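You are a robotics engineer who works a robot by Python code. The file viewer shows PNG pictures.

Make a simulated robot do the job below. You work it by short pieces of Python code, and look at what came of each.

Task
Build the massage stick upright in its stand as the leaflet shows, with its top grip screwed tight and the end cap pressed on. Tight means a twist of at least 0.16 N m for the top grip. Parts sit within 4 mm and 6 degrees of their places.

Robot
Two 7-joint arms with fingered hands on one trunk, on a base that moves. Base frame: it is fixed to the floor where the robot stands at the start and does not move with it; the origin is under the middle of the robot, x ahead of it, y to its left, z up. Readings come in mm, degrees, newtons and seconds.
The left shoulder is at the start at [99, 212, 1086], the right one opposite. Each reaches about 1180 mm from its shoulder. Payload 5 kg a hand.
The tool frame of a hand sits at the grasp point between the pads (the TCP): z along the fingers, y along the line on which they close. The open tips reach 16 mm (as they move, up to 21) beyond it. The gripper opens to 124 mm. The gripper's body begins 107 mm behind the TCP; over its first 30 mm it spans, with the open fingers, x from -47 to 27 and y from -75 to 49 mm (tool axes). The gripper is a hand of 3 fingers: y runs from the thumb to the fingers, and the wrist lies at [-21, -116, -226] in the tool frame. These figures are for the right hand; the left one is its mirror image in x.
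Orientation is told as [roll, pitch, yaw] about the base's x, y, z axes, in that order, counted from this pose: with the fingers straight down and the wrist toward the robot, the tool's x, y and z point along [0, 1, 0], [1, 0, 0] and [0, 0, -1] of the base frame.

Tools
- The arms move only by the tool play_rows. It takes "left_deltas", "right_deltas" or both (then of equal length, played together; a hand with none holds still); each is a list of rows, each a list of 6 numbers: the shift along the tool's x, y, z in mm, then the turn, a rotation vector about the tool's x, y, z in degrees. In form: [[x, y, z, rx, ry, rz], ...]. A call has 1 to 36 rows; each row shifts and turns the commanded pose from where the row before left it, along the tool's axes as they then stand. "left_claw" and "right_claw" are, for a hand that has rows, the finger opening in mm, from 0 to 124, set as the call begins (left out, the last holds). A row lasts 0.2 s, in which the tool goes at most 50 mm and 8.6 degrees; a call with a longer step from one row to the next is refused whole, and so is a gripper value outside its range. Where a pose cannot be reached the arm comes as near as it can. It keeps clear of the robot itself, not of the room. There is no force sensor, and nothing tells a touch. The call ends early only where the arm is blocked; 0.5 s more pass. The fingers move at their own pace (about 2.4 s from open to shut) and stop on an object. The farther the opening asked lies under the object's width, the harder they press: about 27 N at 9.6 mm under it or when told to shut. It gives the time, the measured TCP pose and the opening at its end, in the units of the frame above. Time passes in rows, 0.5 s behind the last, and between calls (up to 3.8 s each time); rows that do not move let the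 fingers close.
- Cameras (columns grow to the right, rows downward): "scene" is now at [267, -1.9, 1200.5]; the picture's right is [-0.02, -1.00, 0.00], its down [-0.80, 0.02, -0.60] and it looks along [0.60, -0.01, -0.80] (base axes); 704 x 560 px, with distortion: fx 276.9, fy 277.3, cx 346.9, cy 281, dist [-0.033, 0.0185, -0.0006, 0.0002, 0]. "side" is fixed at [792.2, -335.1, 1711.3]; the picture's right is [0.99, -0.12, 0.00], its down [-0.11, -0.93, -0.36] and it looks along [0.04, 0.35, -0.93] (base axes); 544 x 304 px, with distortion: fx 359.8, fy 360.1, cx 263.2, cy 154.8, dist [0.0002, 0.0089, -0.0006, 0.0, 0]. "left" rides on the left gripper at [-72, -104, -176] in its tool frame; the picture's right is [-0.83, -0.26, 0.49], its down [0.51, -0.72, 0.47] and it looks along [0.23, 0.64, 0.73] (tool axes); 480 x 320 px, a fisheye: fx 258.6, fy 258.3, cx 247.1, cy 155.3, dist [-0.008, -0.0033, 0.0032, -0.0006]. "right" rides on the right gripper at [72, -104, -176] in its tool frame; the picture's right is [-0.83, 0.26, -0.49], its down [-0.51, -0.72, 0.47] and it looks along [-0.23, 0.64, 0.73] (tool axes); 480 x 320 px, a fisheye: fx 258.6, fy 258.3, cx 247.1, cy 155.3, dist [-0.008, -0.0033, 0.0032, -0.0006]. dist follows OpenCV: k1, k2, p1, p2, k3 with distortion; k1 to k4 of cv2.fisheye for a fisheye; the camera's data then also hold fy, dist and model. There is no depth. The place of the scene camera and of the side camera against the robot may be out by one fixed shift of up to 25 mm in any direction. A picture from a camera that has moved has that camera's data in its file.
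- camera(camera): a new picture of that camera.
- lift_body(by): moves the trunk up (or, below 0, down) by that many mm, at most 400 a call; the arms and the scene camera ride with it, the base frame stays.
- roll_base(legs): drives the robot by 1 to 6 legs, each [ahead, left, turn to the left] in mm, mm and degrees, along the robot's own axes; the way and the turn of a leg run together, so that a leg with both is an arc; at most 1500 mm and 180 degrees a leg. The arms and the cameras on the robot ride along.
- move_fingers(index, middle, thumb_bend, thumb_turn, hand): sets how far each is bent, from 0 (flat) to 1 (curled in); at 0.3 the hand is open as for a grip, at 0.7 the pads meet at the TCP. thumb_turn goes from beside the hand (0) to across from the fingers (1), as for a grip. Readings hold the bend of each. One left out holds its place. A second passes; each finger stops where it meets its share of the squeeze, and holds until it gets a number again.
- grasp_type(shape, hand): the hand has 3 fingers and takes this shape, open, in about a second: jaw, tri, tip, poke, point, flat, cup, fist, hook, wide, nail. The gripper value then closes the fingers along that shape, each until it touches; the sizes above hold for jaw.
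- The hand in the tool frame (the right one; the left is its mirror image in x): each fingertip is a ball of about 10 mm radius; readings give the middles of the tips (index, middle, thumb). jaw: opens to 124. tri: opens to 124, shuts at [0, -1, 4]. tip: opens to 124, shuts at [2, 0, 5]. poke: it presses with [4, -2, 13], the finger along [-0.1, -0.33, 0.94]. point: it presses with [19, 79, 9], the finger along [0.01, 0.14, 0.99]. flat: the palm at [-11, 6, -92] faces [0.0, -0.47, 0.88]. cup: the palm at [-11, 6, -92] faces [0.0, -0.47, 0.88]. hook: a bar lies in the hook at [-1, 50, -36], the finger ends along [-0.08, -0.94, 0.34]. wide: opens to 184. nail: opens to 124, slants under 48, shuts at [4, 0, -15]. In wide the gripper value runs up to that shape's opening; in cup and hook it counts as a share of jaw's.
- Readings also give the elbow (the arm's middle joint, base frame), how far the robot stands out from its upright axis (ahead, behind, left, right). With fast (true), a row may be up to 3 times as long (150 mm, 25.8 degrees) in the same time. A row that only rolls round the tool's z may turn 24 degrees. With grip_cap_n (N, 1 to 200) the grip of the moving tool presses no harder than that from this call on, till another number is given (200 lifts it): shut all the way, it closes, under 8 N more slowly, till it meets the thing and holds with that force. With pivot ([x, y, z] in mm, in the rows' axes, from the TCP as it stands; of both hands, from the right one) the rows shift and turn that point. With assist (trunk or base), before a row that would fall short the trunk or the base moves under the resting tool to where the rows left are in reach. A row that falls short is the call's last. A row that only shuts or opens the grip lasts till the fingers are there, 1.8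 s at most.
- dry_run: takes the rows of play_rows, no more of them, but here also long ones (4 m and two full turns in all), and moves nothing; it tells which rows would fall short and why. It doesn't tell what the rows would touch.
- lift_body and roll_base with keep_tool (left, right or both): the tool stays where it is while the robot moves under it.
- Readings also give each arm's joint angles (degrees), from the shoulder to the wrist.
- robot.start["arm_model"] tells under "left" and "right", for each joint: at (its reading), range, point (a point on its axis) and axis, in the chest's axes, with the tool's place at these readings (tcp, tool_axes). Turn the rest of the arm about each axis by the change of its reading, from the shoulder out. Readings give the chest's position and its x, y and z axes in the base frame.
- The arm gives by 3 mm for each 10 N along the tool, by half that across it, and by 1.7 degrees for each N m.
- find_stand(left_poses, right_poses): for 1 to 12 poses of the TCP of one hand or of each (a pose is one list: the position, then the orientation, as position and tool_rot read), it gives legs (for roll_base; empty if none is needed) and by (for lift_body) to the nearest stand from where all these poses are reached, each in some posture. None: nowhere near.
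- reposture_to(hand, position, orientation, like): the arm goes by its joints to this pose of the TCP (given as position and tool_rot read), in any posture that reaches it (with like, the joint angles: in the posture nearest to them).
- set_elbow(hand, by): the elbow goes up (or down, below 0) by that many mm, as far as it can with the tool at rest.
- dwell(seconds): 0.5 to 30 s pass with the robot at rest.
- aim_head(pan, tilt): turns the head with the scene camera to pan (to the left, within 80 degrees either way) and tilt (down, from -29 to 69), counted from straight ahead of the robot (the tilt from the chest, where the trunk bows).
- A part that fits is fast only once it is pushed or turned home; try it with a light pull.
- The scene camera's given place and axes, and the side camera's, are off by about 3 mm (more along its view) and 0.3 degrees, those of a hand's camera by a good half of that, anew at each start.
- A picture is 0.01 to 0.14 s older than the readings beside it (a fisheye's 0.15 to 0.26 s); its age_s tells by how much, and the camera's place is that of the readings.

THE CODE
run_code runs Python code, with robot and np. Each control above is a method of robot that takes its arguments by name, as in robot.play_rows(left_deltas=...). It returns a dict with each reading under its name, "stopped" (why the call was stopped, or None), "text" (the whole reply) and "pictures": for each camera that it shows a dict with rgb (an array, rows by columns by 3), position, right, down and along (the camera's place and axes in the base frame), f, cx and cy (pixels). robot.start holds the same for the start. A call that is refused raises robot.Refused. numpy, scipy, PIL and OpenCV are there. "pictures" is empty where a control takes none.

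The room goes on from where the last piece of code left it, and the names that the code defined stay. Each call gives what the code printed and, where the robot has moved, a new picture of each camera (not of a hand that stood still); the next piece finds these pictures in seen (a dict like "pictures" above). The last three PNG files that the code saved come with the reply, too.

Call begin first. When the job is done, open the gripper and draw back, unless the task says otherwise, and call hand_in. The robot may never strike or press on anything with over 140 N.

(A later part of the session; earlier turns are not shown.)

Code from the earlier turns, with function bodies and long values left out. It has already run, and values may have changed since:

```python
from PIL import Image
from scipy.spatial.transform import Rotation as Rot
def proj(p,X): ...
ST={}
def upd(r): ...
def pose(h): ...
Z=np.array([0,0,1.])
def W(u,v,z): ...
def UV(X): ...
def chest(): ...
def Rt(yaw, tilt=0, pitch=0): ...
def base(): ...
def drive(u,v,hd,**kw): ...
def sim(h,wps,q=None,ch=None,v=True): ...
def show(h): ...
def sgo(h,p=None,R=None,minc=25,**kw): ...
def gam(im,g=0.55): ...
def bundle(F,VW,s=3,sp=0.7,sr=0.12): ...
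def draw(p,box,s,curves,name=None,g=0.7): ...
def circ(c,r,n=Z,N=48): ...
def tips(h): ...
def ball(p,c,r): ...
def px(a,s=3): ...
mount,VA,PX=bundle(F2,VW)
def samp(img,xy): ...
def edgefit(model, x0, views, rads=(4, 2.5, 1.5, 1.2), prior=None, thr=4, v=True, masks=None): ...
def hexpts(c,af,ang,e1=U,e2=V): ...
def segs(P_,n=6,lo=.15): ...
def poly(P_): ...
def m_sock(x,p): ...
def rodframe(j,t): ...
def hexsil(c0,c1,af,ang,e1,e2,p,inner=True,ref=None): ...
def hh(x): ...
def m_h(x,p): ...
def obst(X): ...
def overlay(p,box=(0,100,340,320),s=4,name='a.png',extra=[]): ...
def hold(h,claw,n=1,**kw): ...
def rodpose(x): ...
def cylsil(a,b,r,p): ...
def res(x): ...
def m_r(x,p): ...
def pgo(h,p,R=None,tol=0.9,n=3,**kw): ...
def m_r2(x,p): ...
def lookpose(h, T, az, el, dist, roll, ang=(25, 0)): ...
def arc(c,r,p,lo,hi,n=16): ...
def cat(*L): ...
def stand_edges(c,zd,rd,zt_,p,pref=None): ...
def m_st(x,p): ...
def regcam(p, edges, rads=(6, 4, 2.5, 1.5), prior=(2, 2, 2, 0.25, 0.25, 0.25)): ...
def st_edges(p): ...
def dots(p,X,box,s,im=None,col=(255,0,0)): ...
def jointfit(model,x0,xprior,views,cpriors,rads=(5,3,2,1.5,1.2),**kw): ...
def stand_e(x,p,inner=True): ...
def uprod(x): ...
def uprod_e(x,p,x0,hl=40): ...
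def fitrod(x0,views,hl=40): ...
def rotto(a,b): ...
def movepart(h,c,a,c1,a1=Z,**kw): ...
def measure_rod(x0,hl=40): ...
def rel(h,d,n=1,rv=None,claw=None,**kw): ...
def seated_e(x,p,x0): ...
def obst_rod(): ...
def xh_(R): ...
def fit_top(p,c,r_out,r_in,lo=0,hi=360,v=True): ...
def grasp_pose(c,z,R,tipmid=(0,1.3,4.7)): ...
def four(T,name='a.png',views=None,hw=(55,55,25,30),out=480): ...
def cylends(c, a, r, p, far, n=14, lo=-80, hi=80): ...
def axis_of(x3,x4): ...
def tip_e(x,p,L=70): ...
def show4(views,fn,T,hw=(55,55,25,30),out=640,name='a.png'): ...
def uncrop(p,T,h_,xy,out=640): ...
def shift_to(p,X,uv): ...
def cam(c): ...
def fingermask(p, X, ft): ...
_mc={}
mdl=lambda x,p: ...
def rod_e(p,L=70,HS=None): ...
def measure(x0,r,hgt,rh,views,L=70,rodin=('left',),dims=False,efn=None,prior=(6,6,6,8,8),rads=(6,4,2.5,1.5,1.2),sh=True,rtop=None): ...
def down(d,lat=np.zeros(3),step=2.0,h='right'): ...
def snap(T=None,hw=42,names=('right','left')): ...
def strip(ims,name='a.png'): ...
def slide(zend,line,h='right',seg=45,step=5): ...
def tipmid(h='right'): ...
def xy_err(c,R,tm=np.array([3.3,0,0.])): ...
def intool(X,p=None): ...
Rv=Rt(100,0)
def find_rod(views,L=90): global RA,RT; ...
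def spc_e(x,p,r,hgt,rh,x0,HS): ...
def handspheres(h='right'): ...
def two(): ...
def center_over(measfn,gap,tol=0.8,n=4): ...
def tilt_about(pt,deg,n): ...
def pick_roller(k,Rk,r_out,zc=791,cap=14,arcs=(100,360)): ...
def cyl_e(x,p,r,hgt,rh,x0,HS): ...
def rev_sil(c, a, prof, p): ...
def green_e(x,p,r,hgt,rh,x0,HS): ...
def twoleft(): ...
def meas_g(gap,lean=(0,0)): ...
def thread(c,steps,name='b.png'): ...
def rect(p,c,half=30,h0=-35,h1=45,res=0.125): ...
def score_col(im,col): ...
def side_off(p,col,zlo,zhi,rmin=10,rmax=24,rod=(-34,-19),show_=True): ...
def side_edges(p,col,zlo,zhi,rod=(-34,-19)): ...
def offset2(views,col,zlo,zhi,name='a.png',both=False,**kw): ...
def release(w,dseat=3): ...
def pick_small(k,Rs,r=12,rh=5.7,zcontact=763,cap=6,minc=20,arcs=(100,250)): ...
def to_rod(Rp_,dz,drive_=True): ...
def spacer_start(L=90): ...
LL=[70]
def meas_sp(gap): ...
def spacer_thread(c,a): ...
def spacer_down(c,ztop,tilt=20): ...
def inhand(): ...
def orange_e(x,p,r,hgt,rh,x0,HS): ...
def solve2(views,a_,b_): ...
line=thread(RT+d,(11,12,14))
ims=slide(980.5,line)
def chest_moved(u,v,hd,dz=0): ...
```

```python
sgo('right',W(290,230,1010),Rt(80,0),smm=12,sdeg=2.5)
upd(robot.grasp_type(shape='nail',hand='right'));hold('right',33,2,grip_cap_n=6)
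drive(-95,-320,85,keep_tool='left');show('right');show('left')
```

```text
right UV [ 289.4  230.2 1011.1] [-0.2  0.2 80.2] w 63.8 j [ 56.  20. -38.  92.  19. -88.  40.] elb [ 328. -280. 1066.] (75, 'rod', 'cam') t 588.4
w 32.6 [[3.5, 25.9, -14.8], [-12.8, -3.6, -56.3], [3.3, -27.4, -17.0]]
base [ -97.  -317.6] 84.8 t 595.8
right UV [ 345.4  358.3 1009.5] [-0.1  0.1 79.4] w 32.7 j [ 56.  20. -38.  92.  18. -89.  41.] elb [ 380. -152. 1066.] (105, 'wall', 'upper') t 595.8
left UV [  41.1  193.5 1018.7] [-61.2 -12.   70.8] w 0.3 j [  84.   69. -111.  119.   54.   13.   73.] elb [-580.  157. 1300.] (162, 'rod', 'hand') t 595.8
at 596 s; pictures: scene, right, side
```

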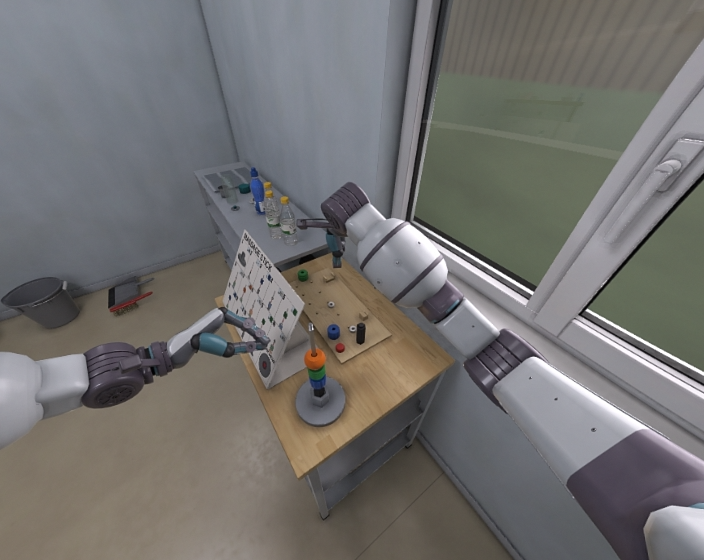

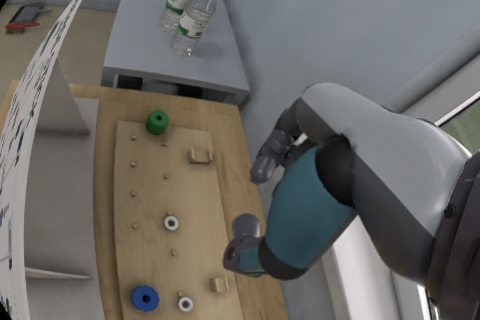

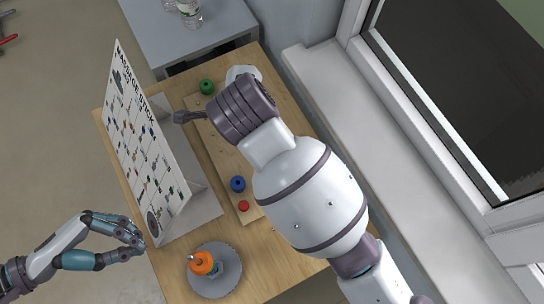

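```python
ok=pick_small('s3',Rt(64,0));print(ok)
```

```text
right UV [339.1 405.4 878.3] [-0.2 -0.1 64. ] w 32.7 j [ 53.  11. -41.  74.   4. -81.  55.] elb [ 316. -125. 1038.] (30, 'leaf', 'cam') t 598.7
right UV [344.7 402.6 819.7] [ 0.4  0.1 64.1] w 32.7 j [ 51.  11. -41.  69.   3. -74.  56.] elb [ 305. -135. 1029.] (44, 'leaf', 'cam') t 600.7
fit [343.61, 403.35, 11.78, 5.48] med res px 0.16 n [58]
down 34.700000000000045 err uvz [ 1.7  0.4 -0.4] at [347.8 401.5 784.6] [0.4, 0.1, 64.1] w 32.7
fit [343.34, 402.11, 11.96, 5.64] med res px 0.1 n [56]
offset in tool [ 0.1 -2.5]
down 12 err uvz [-1.  -1.5 -0.1] at [345.2 398.7 772.5] [0.4, 0.1, 64.1] w 32.7
fit [343.04, 403.03, 12.12, 5.66] med res px 0.15 n [60]
offset in tool [1.4 1.6]
down 6 err uvz [0.2 0.4 0.1] at [345.6 400.8 766.6] [0.3, 0.2, 64.1] w 32.7
down 2.5 err uvz [ 0.2 -0.2  3.3] at [345.8 400.7 767.4] [0.4, 0.1, 64.1] w 32.7
lag 3.2999999999999545
fit [342.96, 401.73, 12.29, 5.58] med res px 0.1 n [60]
offset in tool [-0.5 -1.1]
right UV [344.7 400.5 767.2] [ 0.4  0.1 64.1] w 33.3 j [ 50.  10. -42.  64.   1. -69.  58.] elb [ 295. -136. 1017.] (39, 'gus', 'cam') t 608.7
w 16.1 [[5.2, 16.8, -14.2], [-13.0, -4.3, -68.0], [3.1, -21.0, -16.5]]
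right UV [347.5 400.3 783.4] [ 0.4  0.1 64.1] w 15.4 j [ 50.  10. -42.  66.   2. -70.  57.] elb [ 298. -138. 1020.] (46, 'gus', 'cam') t 612.0
right UV [344.2 401.5 839.1] [ 0.4  0.1 64.1] w 14.9 j [ 51.  11. -42.  72.   4. -77.  56.] elb [ 315. -134. 1030.] (34, 'leaf', 'cam') t 613.7
[[5.1, 16.1, -14.3], [-12.6, -2.5, -71.5], [4.3, -21.5, -16.4]]
True
at 614 s; pictures: scene, right, side, a.png
```

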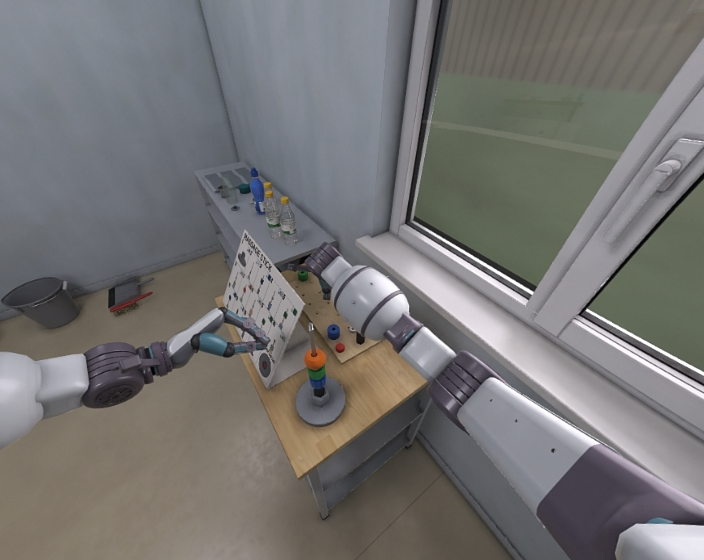

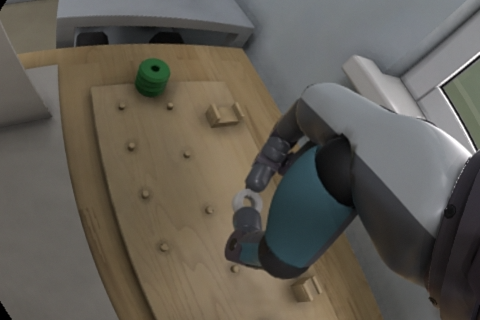

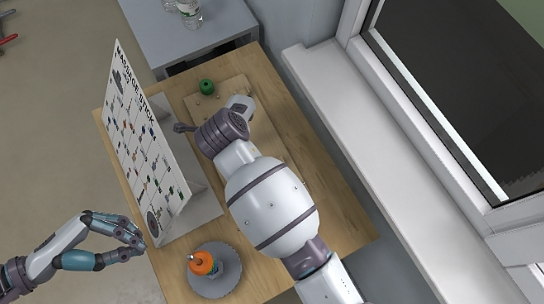

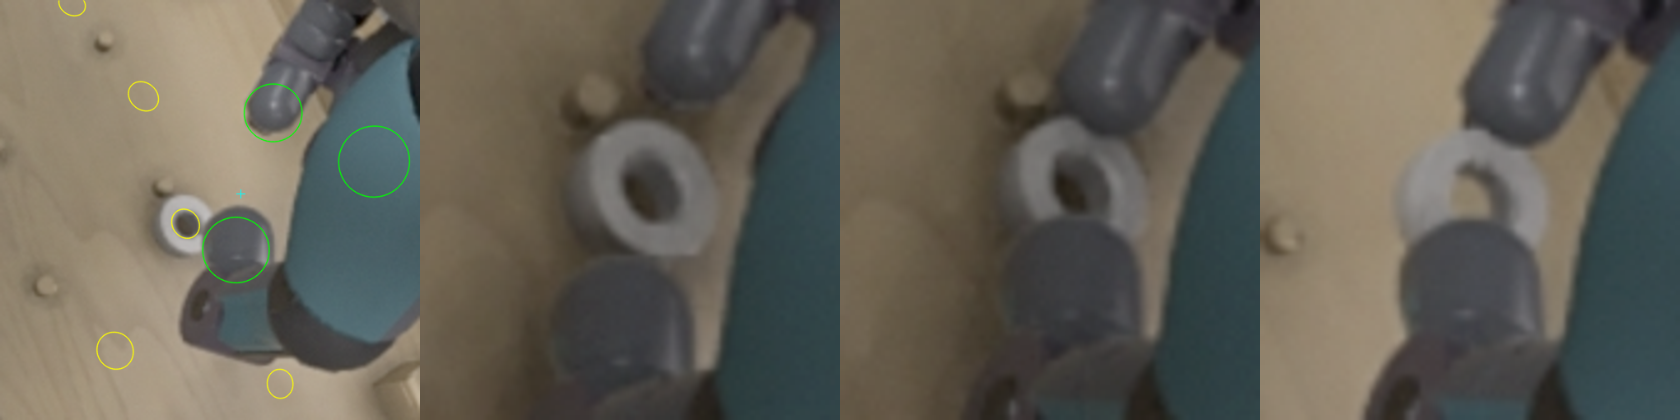

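```python
robot.dwell(seconds=0.6)
vs=[cam('right'),cam('scene'),cam('side'),cam('left')]
P_,R_=pose('right')
ims=[]
for p in vs:
    c=proj(p,P_+R_@np.array([4,-2,-8])).astype(int);h_={'right':26,'scene':14,'side':14,'left':14}[p['name']]
    ims.append(np.array(Image.fromarray(gam(p['rgb'],.8)).crop((c[0]-h_,c[1]-h_,c[0]+h_,c[1]+h_)).resize((420,420),Image.BICUBIC)))
strip(ims,'b.png')
HS=handspheres();x0=np.r_[UV(P_+R_@np.array([4,-2.5,-4])),0,0];_mc.clear()
p=vs[0]
x=edgefit(lambda x,p:spc_e(x,p,12.1,9.3,5.7,x0,HS),x0,[p],rads=(4,3,2,1.5),prior=[4,4,3,25,25])
print(intool(W(*x[:3])),R_.T@axis_of(x[3],x[4]))
c=proj(p,P_+R_@np.array([4,-2,-8])).astype(int)
Image.fromarray(dots(p,spc_e(x,p,12.1,9.3,5.7,x0,HS)[0],(c[0]-26,c[1]-26,c[0]+26,c[1]+26),10)).save('a.png')
```

```text
fit [342.15, 402.03, 838.21, -2.2, 7.28] med res px 0.23 n [49]
[ 1.7 -1.1  0.9] [ 0.1  0.1 -1. ]
at 615 s; pictures: scene, side, b.png, a.png
```

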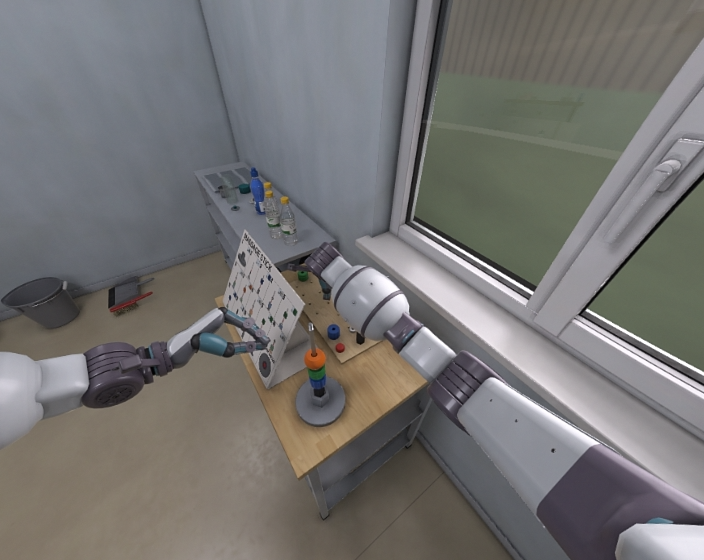

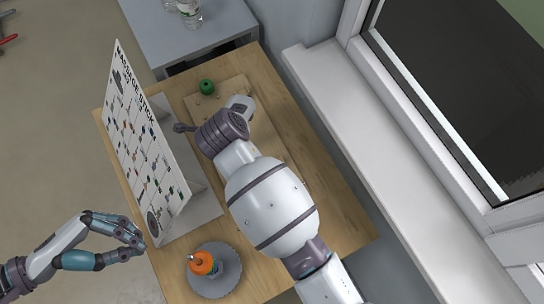

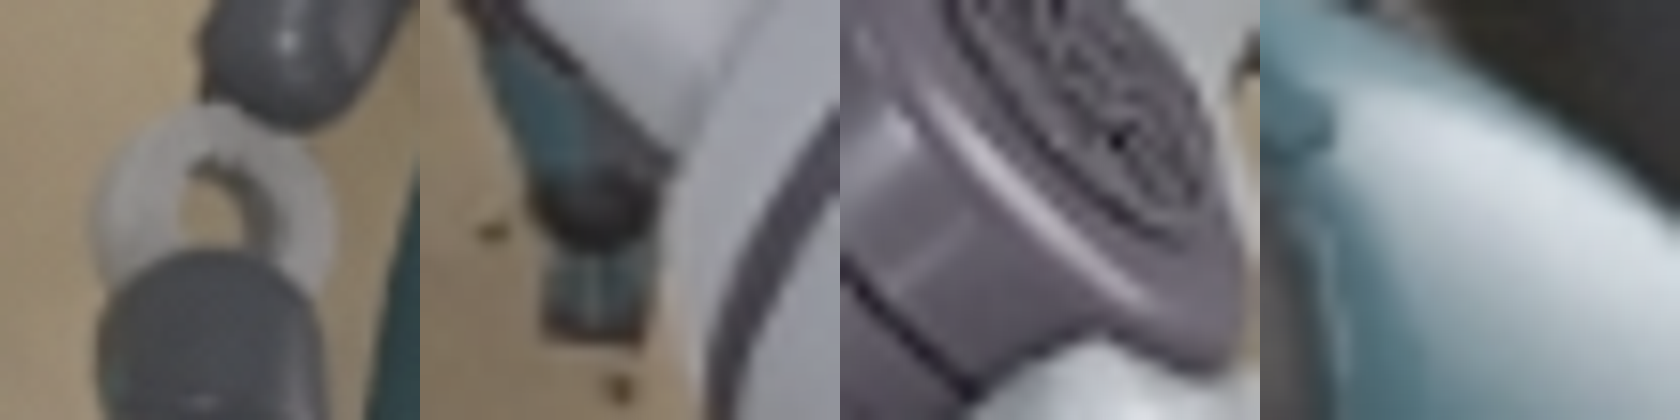

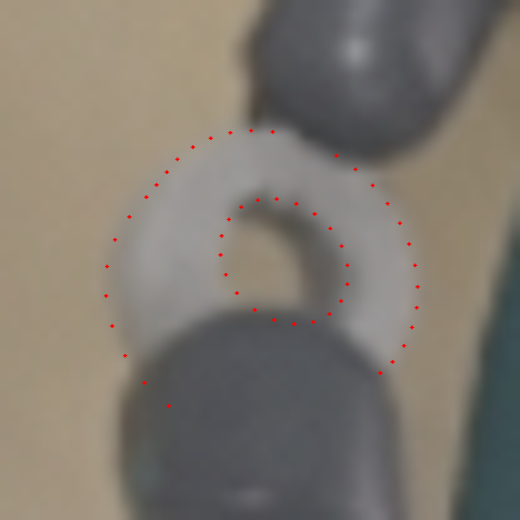

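```python
Rs=Rt(64,0)
e=down(pose('right')[0][2]-780,W(348,396,0)-np.r_[pose('right')[0][:2],0],step=5)
ims=[snap(names=('right',))]
e=down(pose('right')[0][2]-767.5,step=2);ims.append(snap(names=('right',)))
hold('right',33,2);ims.append(snap(names=('right',)))
p=cam('right');c=fit_top(p,W(345,399,779.1),12,5.7,100,250);print(intool(c))
strip(ims)
```

```text
down 59.10000000000002 err uvz [ 2.  -0.5  1. ] at [350.  395.5 781. ] [0.4, 0.1, 64.1] w 14.4
down 13.5 err uvz [-1.5  0.5  1.8] at [348.4 396.  769.3] [0.4, 0.2, 64.1] w 14.3
w 34.6 [[4.1, 26.7, -14.8], [-12.8, -4.3, -58.3], [3.7, -27.3, -15.9]]
fit [347.05, 396.1, 12.14, 5.59] med res px 0.17 n [60]
[  1.9  -1.3 -10.9]
at 622 s; pictures: scene, right, side, a.png
```

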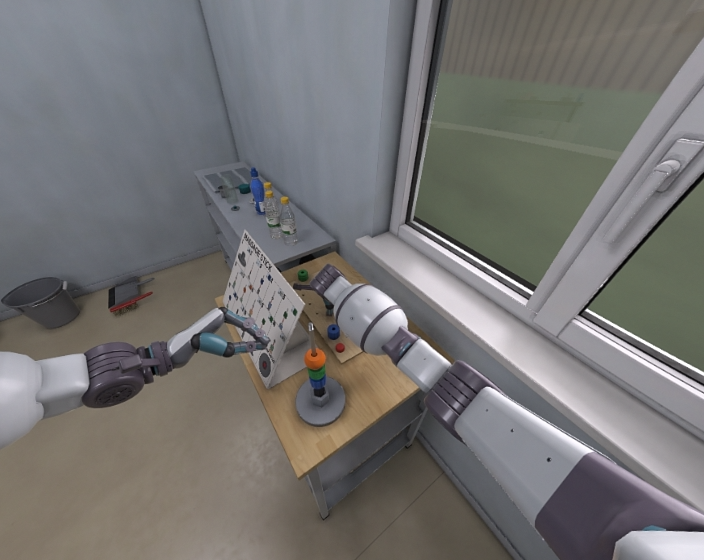

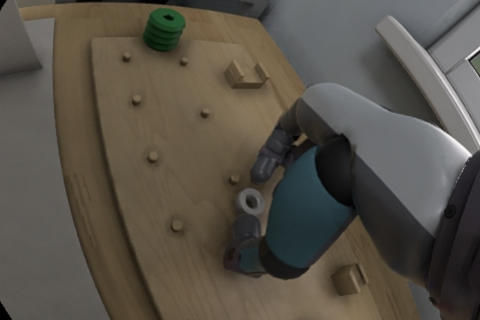

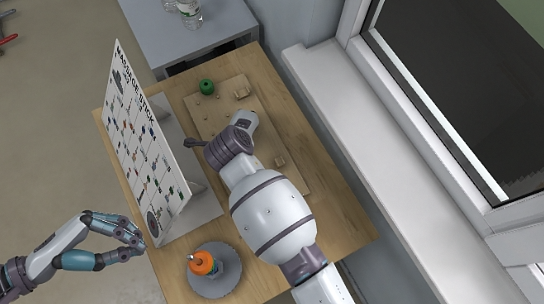

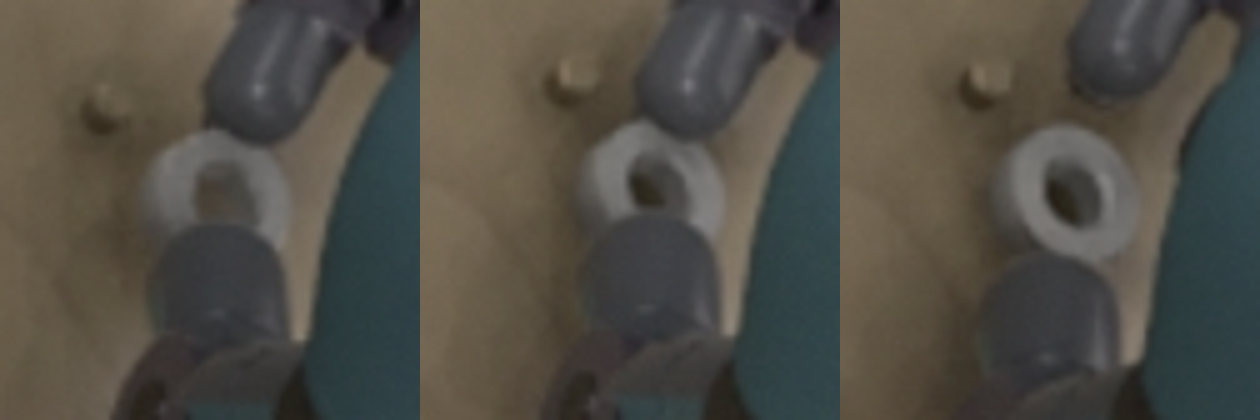

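```python
tm=np.array([3.6,-0.3,0]);off=intool(c)-tm;lat=pose('right')[1]@np.r_[off[:2],0]*0.7;lat[2]=0
show('right')
down(2.5,lat,step=1.25);down(2.5,step=1.25)
robot.dwell(seconds=0.5);p=cam('right');c=fit_top(p,c,12,5.7,100,250);print(intool(c),ST['right_fingertips'])
strip([snap(names=('right',))])
```

```text
right UV [349.3 395.7 768.2] [ 0.4  0.1 64.1] w 34.6 j [ 49.  10. -43.  65.   2. -69.  58.] elb [ 298. -139. 1015.] (41, 'gus', 'cam') t 621.9
down 2.5 err uvz [-0.5 -0.1 -0.8] at [349.1 394.2 764.9] [0.4, 0.1, 64.1] w 32.7
down 2.5 err uvz [ 1.1 -0.1  2.8] at [350.2 394.1 765.2] [0.4, -0.1, 64.1] w 33.0
fit [346.11, 396.47, 12.43, 5.47] med res px 0.1 n [60]
[  4.6  -1.4 -13.9] [[3.9, 25.9, -14.8], [-13.2, -3.9, -57.1], [3.7, -27.3, -15.9]]
at 625 s; pictures: scene, side, a.png
```

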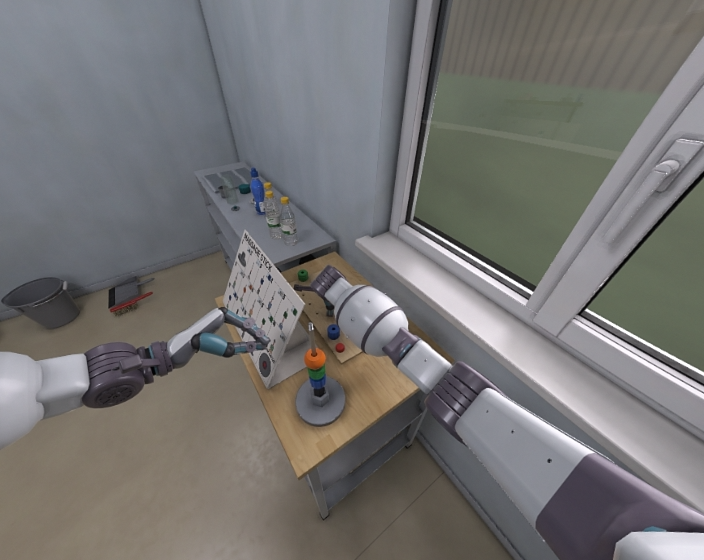

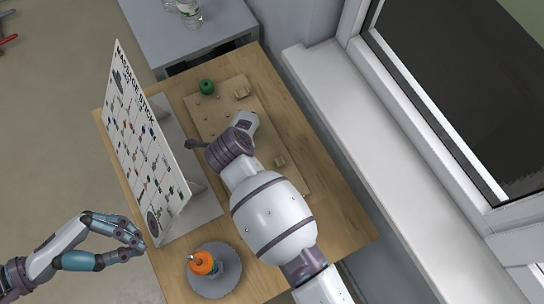

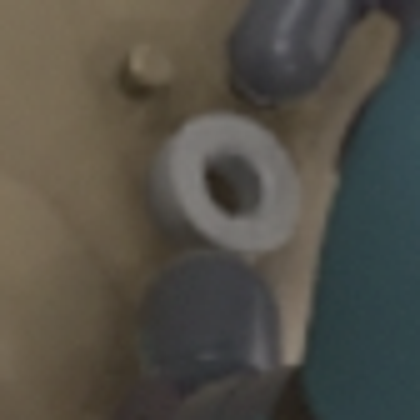

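```python
hold('right',0,3,grip_cap_n=6);ims=[snap(names=('right',))]
rel('right',Z*16,2);ims.append(snap(names=('right',)));print(ST['right_fingertips'])
rel('right',Z*56,7);ims.append(snap(names=('right',)));print(ST['right_fingertips'])
strip(ims)
```

```text
w 20.2 [[5.2, 17.9, -16.6], [-13.4, -4.9, -62.6], [2.9, -21.5, -17.0]]
right UV [349.  394.1 779.5] [ 0.4  0.1 64.1] w 18.2 j [ 49.  11. -42.  67.   2. -70.  58.] elb [ 304. -143. 1016.] (45, 'gus', 'cam') t 627.5
[[6.2, 17.7, -15.5], [-12.9, -3.7, -71.6], [2.2, -21.1, -16.8]]
right UV [349.5 393.3 833.7] [ 0.4  0.1 64.1] w 17.7 j [ 51.  12. -42.  72.   4. -76.  56.] elb [ 316. -140. 1028.] (39, 'leaf', 'cam') t 629.9
[[6.2, 17.7, -15.5], [-13.3, -2.7, -71.3], [4.1, -20.8, -16.7]]
at 630 s; pictures: scene, right, side, a.png
```

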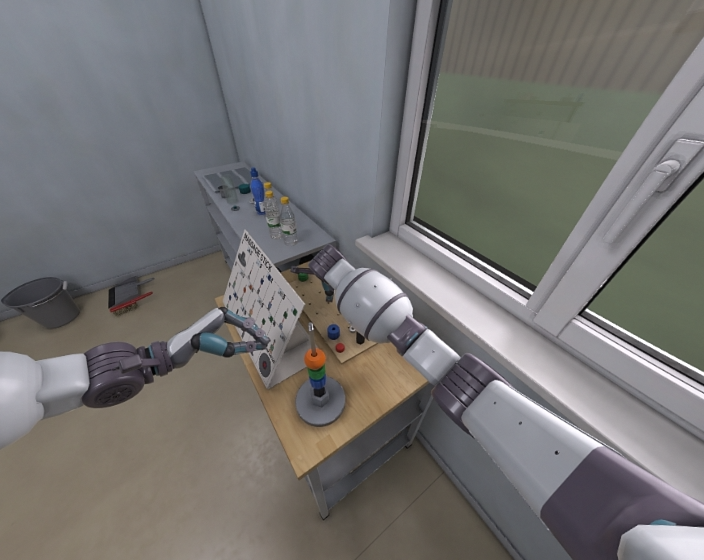

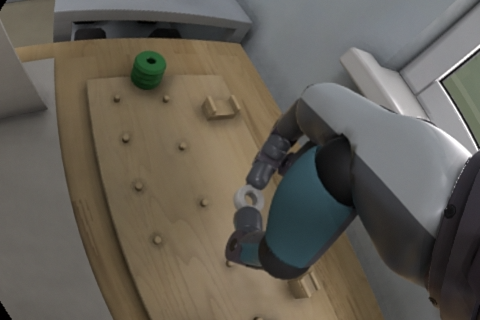

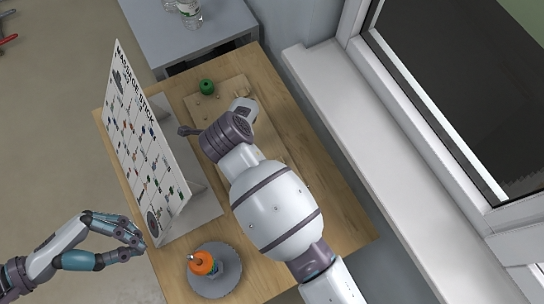

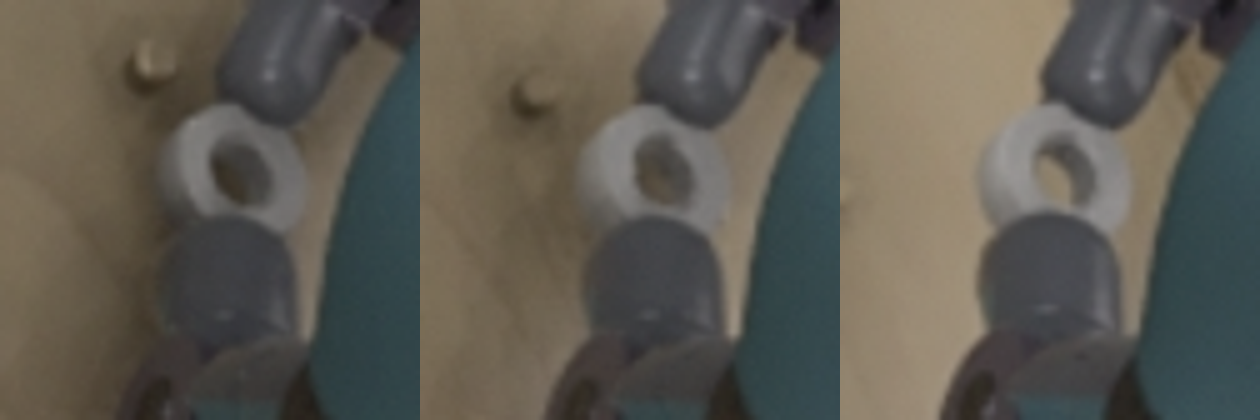

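```python
sgo('right',W(352,393,900),Rt(72,0),smm=9,sdeg=1.5)
to_rod(Rv,8)
print(ST['right_fingertips'])
xc,c,a=spacer_start(85)
```

```text
right UV [351.4 395.3 899.8] [-0.3  0.  71.8] w 17.7 j [ 53.  15. -40.  78.  10. -79.  48.] elb [ 340. -141. 1045.] (50, 'leaf', 'cam') t 632.3
right UV [ 347.   394.6 1032.1] [-0.2 -0.1 72.1] w 18.3 j [ 60.  15. -38.  85.  14. -92.  45.] elb [ 361. -110. 1084.] (103, 'rod', 'fore') t 634.7
base [-143.3 -451. ] 84.7 t 638.1
right UV [ 249.2  178.  1104.6] [  0.3   0.  100.1] w 18.3 j [ 58.  23. -34. 104.  33. -94.  26.] elb [ 359. -292. 1087.] (123, 'rod', 'hand') t 641.4
right UV [ 176.4  116.  1104.4] [ -0.1   0.2 100. ] w 18.3 j [  54.   23.  -37.  117.   31. -101.   34.] elb [ 349. -309. 1064.] (128, 'sill', 'upper') t 643.8
[[5.9, 16.9, -15.7], [-13.3, -2.7, -71.3], [3.2, -21.1, -16.3]]
fit [131.14, 124.93, 0.16, -0.06] med res px 0.1 n [27, 25]
x [171.68, 117.01, 1110.62, 0.95, -3.48] cams [[0.0, -0.1, 0.4, 0.0, 0.0, -0.0], [0.2, -0.3, -0.1, 0.0, 0.0, -0.0]]
bottom - tip (u,v,z) [40.54, -7.93, 14.56] lean [ 1.  -3.5]
[ 4.8 -0.  -6.2]
at 644 s; pictures: scene, right, side, a.png
```

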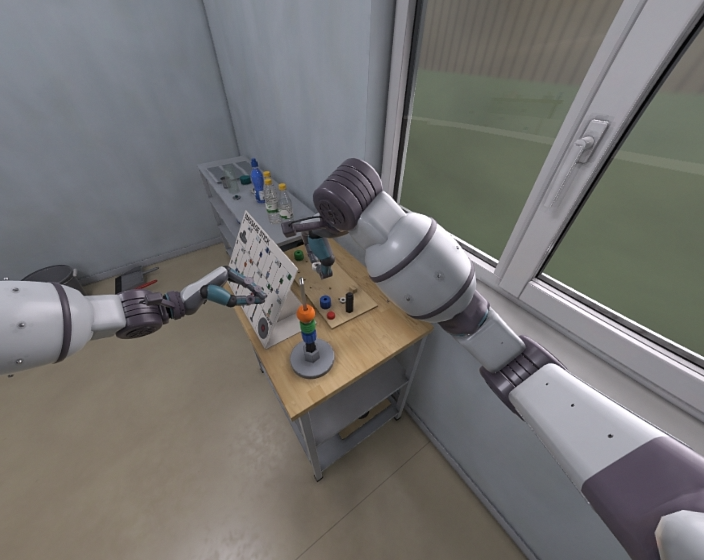

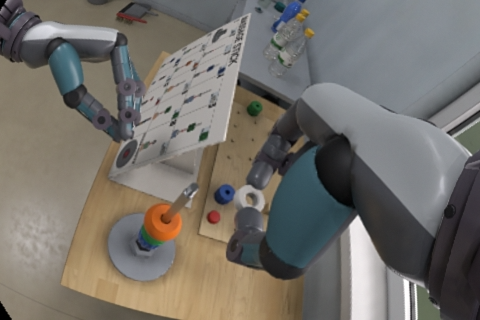

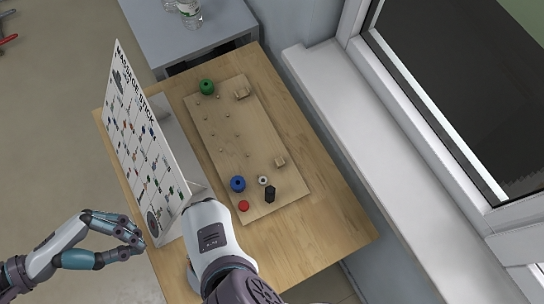

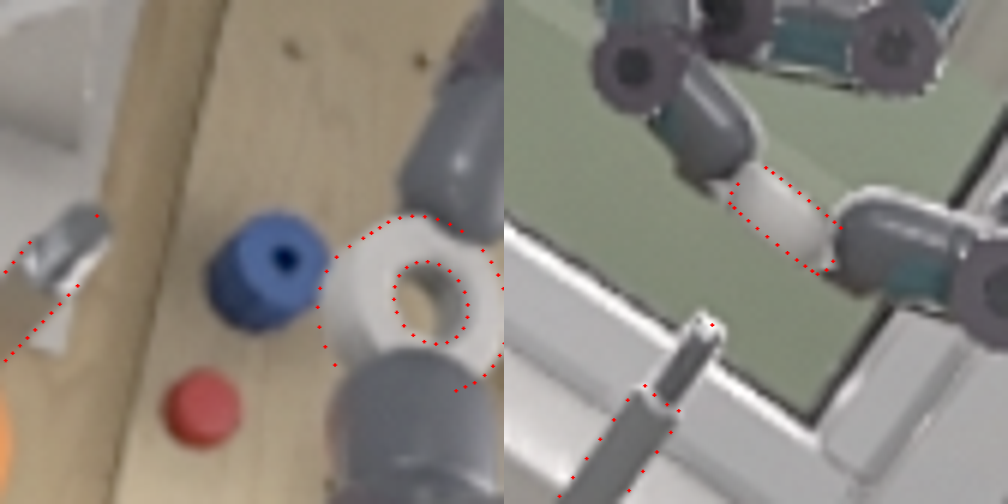

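```python
print(LL)
r_=spacer_thread(c,a)
if r_: xc,c,a=r_
```

```text
[70]
right UV [ 136.8  123.2 1093.8] [ -1.    1.8 100. ] w 18.3 j [  54.   19.  -41.  116.   28. -104.   36.] elb [ 327. -283. 1057.] (145, 'sill', 'upper') t 646.5
x [130.83, 124.06, 1099.34, -0.63, -1.36] cams [[-1.8, -1.9, -0.5, 0.0, -0.0, 0.0], [0.3, -0.3, 0.0, -0.0, 0.0, -0.0]]
bottom - tip (u,v,z) [-0.31, -0.87, 3.28] lean [-0.6 -1.4]
down 12.28195498420223 err uvz [-1.6  0.8  2. ] at [ 135.4  124.6 1083.5] [-1.0, 1.8, 100.0] w 18.3
x [131.64, 125.95, 1087.72, -1.79, 1.41] cams [[0.1, -1.6, -0.1, 0.0, 0.0, 0.0], [0.2, 0.1, 0.0, -0.0, -0.0, 0.0]]
bottom - tip (u,v,z) [0.5, 1.02, -8.34] lean [-1.8  1.4]
at 649 s; pictures: scene, right, side, a.png
```

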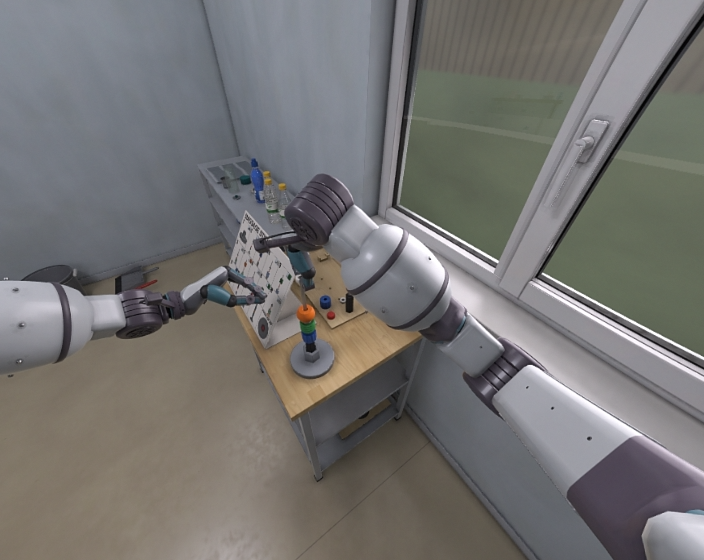

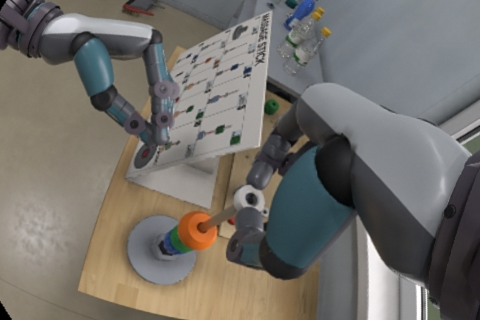

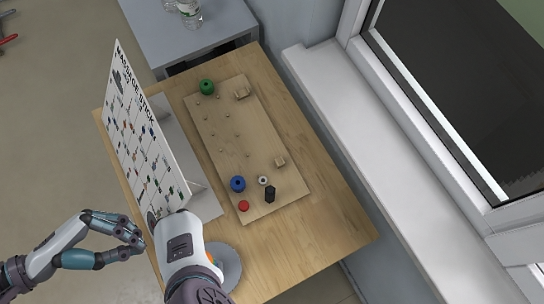

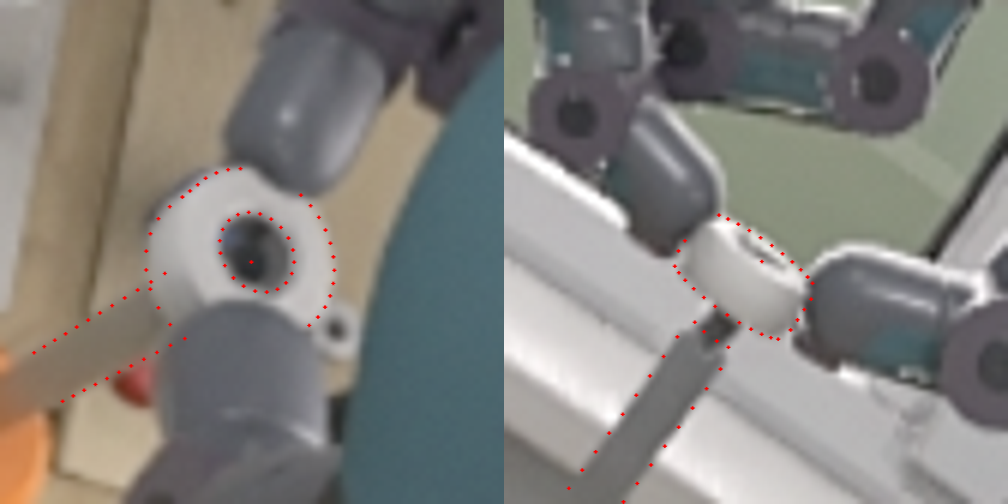

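```python
spacer_down(c,988)
```

```text
down 18 err uvz [ 1.4 -1.1 -2.7] at [ 136.4  122.8 1062.8] [-1.0, 1.8, 100.0] w 18.3
right UV [ 133.3  123.8 1063. ] [18.8  1.7 99.9] w 18.3 j [ 45.  20. -30. 115.  38. -91.  38.] elb [ 310. -340. 1010.] (140, 'sill', 'upper') t 655.8
centre [ 132.5  123.3 1072.8]
zend 987.4286005407032
down 40 err uvz [-0.1  1.   1.1] at [ 132.7  125.5 1024.1] [18.8, 1.7, 99.9] w 18.3
down 36.67139945929671 err uvz [-1.   1.7  0.4] at [131.7 126.6 987.8] [18.8, 1.7, 99.9] w 18.3
at 662 s; pictures: scene, right, side, a.png
```

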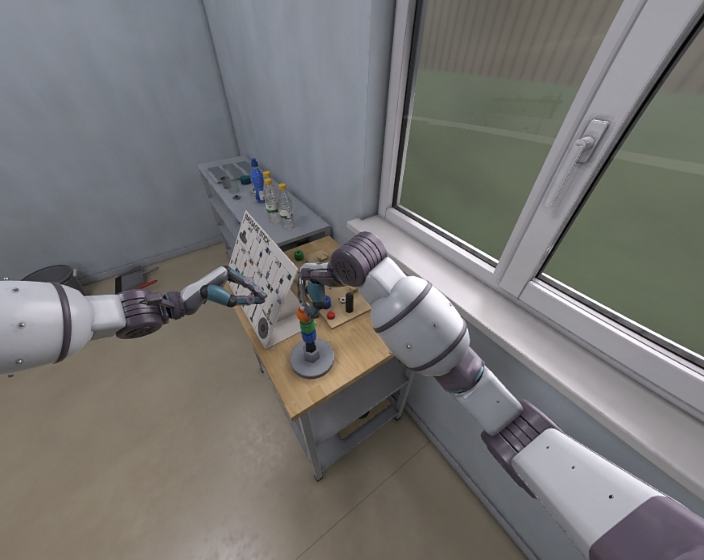

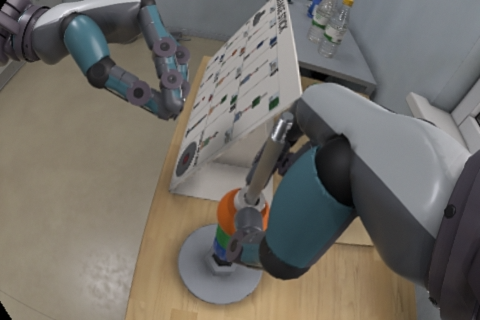

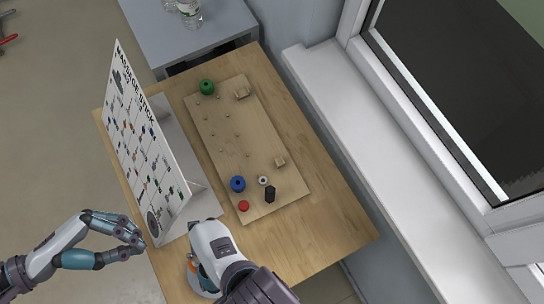

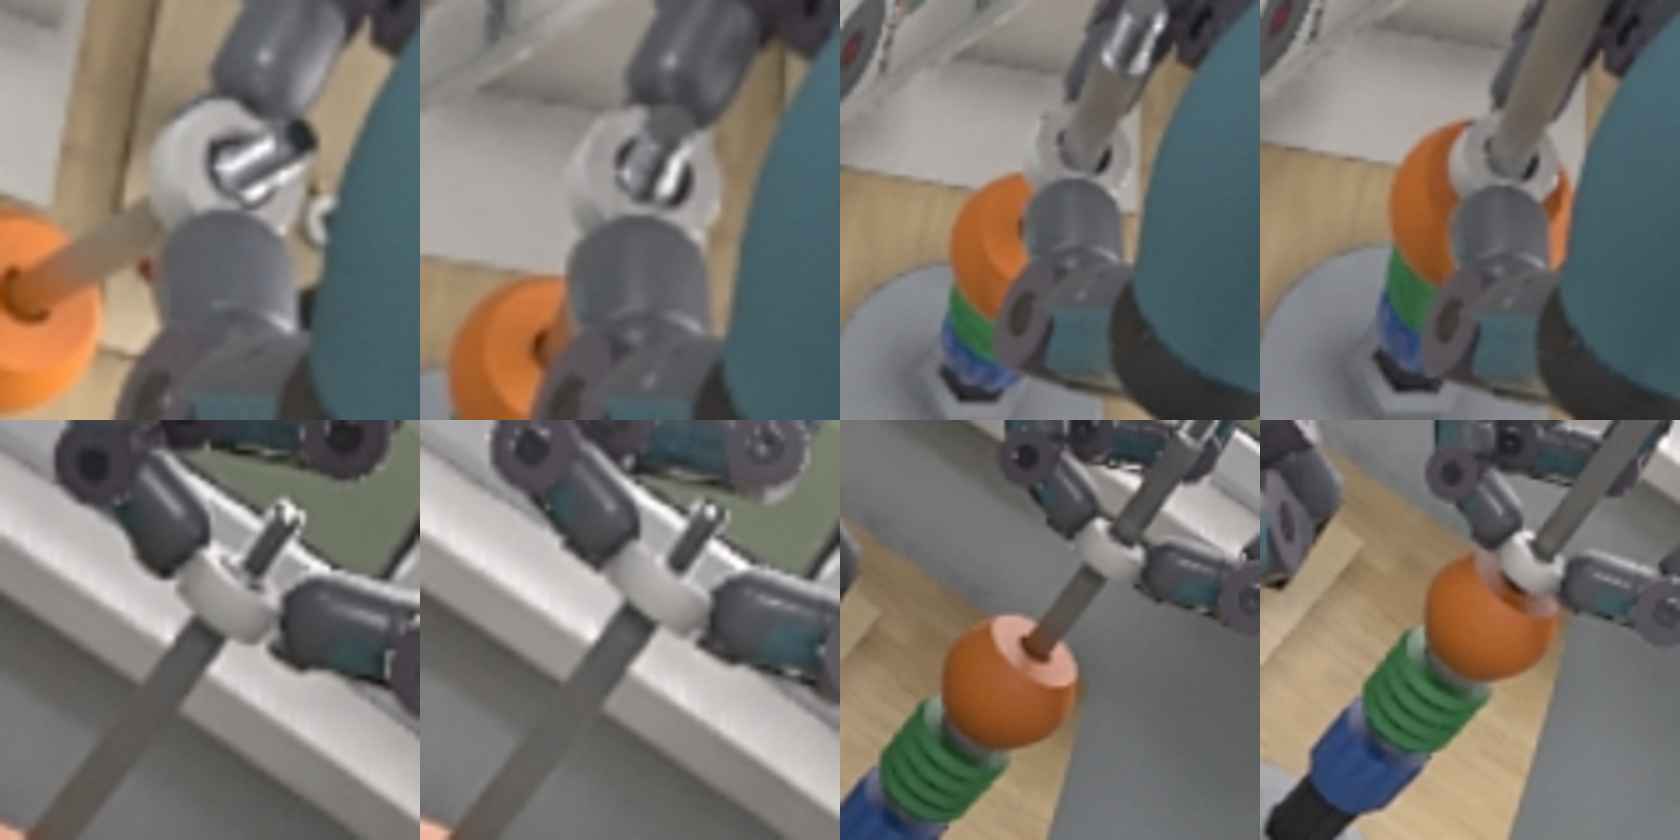

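```python
release(44,2.5)
for st,dz in [((-85,-290,85),0),((-80,-280,86),0),((-85,-290,85),-60)]:
    ch=chest_moved(*st,dz)
    for Rk in (Rt(78,27),Rt(85,20),Rt(90,27),Rt(90,15)):
        hov=PX['g1']+Z*50-xh_(Rk)*35;Pg=grasp_pose(PX['g1'],791,Rk)
        print(st,dz,end=' ');sim('right',[(W(330,450,950),Rk),(hov,Rk),(Pg,Rk)],ch=ch)
```

```text
down 2.5 err uvz [ 1.  -1.3 -1.6] at [132.7 125.3 983.7] [18.8, 1.7, 99.9] w 18.3
w 44.7 [[4.5, 30.6, -15.3], [-13.5, -4.6, -57.2], [3.5, -32.7, -16.5]]
right UV [ 200.9  109.9 1007.5] [18.8  1.7 99.9] w 43.7 j [ 40.  26. -27. 111.  41. -83.  31.] elb [ 337. -397. 1003.] (115, 'sill', 'upper') t 666.8
right UV [ 263.5  182.  1009.9] [20.3  0.1 88.2] w 43.7 j [ 44.  22. -25. 101.  35. -79.  35.] elb [ 325. -357. 1012.] (96, 'rod', 'cam') t 669.2
(-85, -290, 85) 0 sim ok True worst (58, 'rod', 'fore') margin 17 [ 66.9  -3.5 -25.6  19.2  36.2 -31.9  17.8] [ 255.2   26.9 1134.5]
(-85, -290, 85) 0 sim ok False worst (55, 'rod', 'fore') margin 12 [ 70.8  -4.2 -36.5  14.   44.6 -32.5  10.9] [ 250.1   42.9 1160.5]
(-85, -290, 85) 0 sim ok False worst (54, 'sill', 'fore') margin 3 [ 73.2  -4.1 -56.5   5.6  90.5 -31.7 -13.1] [ 244.9   50.  1171.5]
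(-85, -290, 85) 0 sim ok False worst (49, 'rod', 'fore') margin 4 [ 74.6  -6.5 -48.9   6.2  57.9 -31.1   2.7] [ 231.1   60.8 1186.5]
(-80, -280, 86) 0 sim ok True worst (68, 'leaf', 'fore') margin 23 [ 61.7  -0.  -26.5  30.8  32.1 -36.3  24.3] [ 270.7   11.  1096. ]
(-80, -280, 86) 0 sim ok True worst (63, 'rod', 'upper') margin 22 [ 65.8  -1.5 -29.2  24.3  34.5 -37.4  14.8] [ 266.3   32.9 1125.3]
(-80, -280, 86) 0 sim ok False worst (50, 'sill', 'fore') margin 5 [ 72.6  -3.8 -22.1   6.5  56.1 -33.3 -12.9] [ 263.3   62.3 1178. ]
(-80, -280, 86) 0 sim ok True worst (55, 'rod', 'upper') margin 17 [ 68.9  -2.9 -31.   19.   36.  -37.2   7.9] [ 258.9   48.5 1147.3]
(-85, -290, 85) -60 sim ok True worst (65, 'sill', 'upper') margin 23 [ 63.1   0.3 -27.   36.5  30.3 -42.6  27.6] [ 275.9   -0.1 1046. ]
(-85, -290, 85) -60 sim ok True worst (62, 'sill', 'upper') margin 22 [ 67.   -0.8 -29.9  30.8  32.7 -44.   18.6] [ 273.4   19.  1073.4]
(-85, -290, 85) -60 sim ok True worst (50, 'sill', 'fore') margin 20 [ 69.7  -1.5 -24.6  22.   47.6 -41.7   0.7] [ 275.9   30.2 1094.8]
(-85, -290, 85) -60 sim ok True worst (60, 'sill', 'upper') margin 21 [ 69.5  -1.9 -32.   26.8  34.  -44.2  12.3] [ 268.6   31.5 1091.8]
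at 669 s; pictures: scene, right, side, c.png
```

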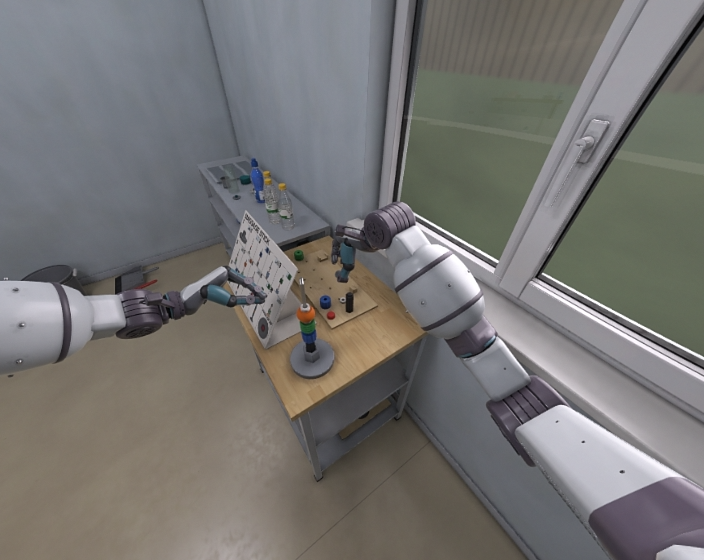

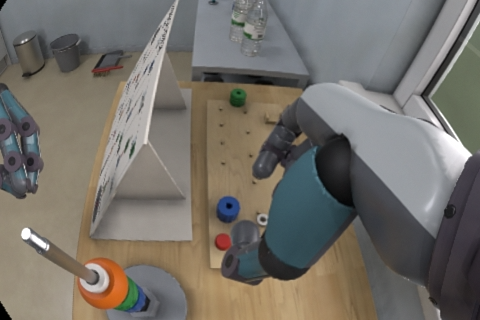

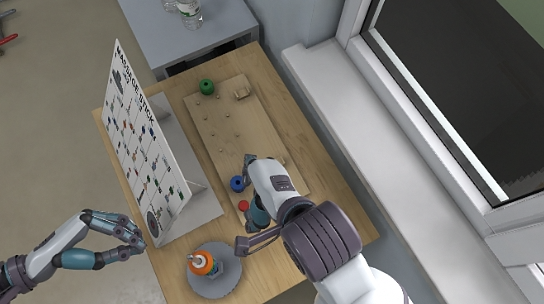

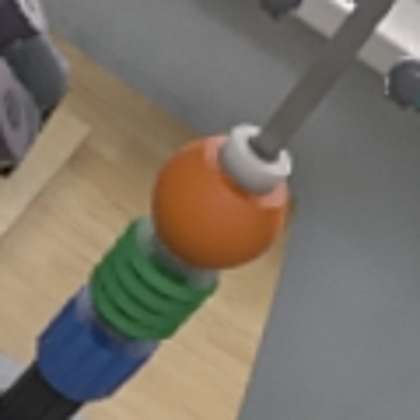

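```python
upd(robot.grasp_type(shape='tri',hand='right'));hold('right',52,2,grip_cap_n=14)
drive(-83,-286,85.5,keep_tool='left');show('right')
upd(robot.lift_body(by=-60,keep_tool='both'));show('right');show('left');print(ST['chest position'])
Rk=Rt(78,27);hov=PX['g1']+Z*50-xh_(Rk)*35;Pg=grasp_pose(PX['g1'],791,Rk)
sim('right',[(W(330,450,950),Rk),(hov,Rk),(Pg,Rk)])
```

```text
w 52.4 [[12.8, 35.5, 4.5], [-11.6, 36.5, 4.6], [0.4, -37.2, 2.0]]
base [ -80.9 -280.5] 84.7 t 676.7
right UV [ 325.   350.6 1011.3] [20.2  0.  88.2] w 52.4 j [ 44.  22. -25. 101.  35. -79.  35.] elb [ 391. -190. 1017.] (70, 'sill', 'upper') t 676.7
right UV [ 324.5  350.7 1011.8] [20.3 -0.1 88.1] w 52.4 j [ 56.  22. -23. 109.  36. -88.  38.] elb [ 410. -151.  952.] (32, 'sill', 'upper') t 678.4
left UV [  44.1  198.5 1018.3] [-61.  -12.2  70.9] w 0.3 j [  88.   78. -100.  133.   59.    5.   66.] elb [-609.  175. 1247.] (163, 'rod', 'hand') t 678.4
[639.6, -683.3, 1311.7]
sim ok True worst (42, 'grip', 'fore') margin 26 [ 65.8   3.2 -26.9  53.2  25.6 -49.5  33.6] [301.9  -9.1 989.5]
at 678 s; pictures: scene, right, left, side
```

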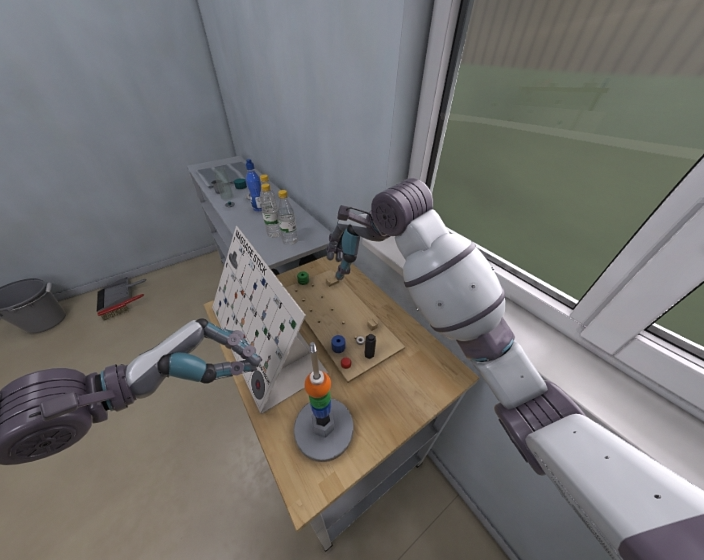

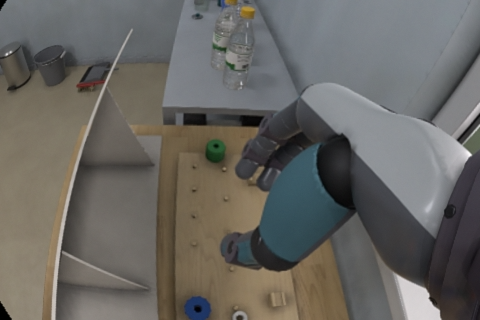

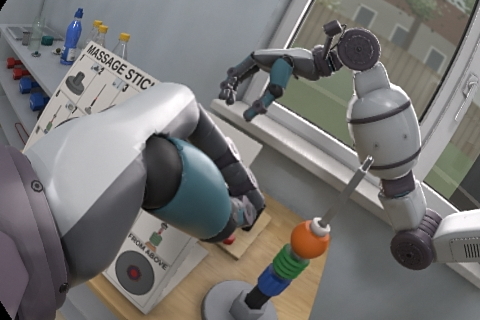

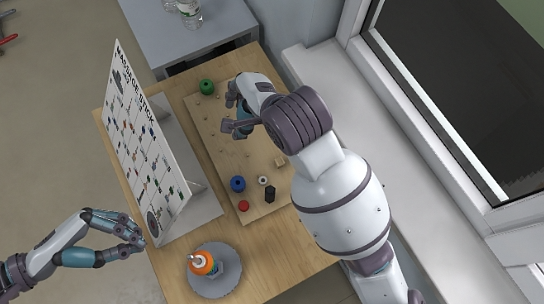

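```python
sgo('right',W(325,470,960),Rk,smm=12,sdeg=2)
sgo('right',hov,Rk,smm=10,sdeg=2)
robot.dwell(seconds=0.5)
p=cam('right');c=fit_top(p,PX['g1'],17.5,5.9,100,360);print(UV(c))
sim('right',[(Pg,Rk)])
cc=proj(p,c).astype(int)
Image.fromarray(dots(p,np.vstack([arc(c,17.5,p,0,350,36)[0],arc(c,5.9,p,0,350,16)[0]]),(cc[0]-60,cc[1]-45,cc[0]+80,cc[1]+75),6)).save('a.png')
```

```text
right UV [327.6 471.3 959.3] [26.7  0.4 78. ] w 52.4 j [ 59.  13. -24.  91.  26. -76.  43.] elb [357. -88. 953.] (84, 'sill', 'upper') t 681.1
right UV [355.8 573.9 854.8] [27.4  0.  78.1] w 52.4 j [ 68.  10. -33.  62.  32. -55.  39.] elb [352. -29. 997.] (74, 'sill', 'fore') t 684.7
fit [331.24, 594.1, 18.34, 5.65] med res px 0.19 n [60]
[331.2 594.1 803.6]
sim ok True worst (46, 'grip', 'fore') margin 29 [ 67.6   6.2 -34.2  53.4  29.7 -47.9  38. ] [323.9 -11.8 998.6]
at 685 s; pictures: scene, right, side, a.png
```

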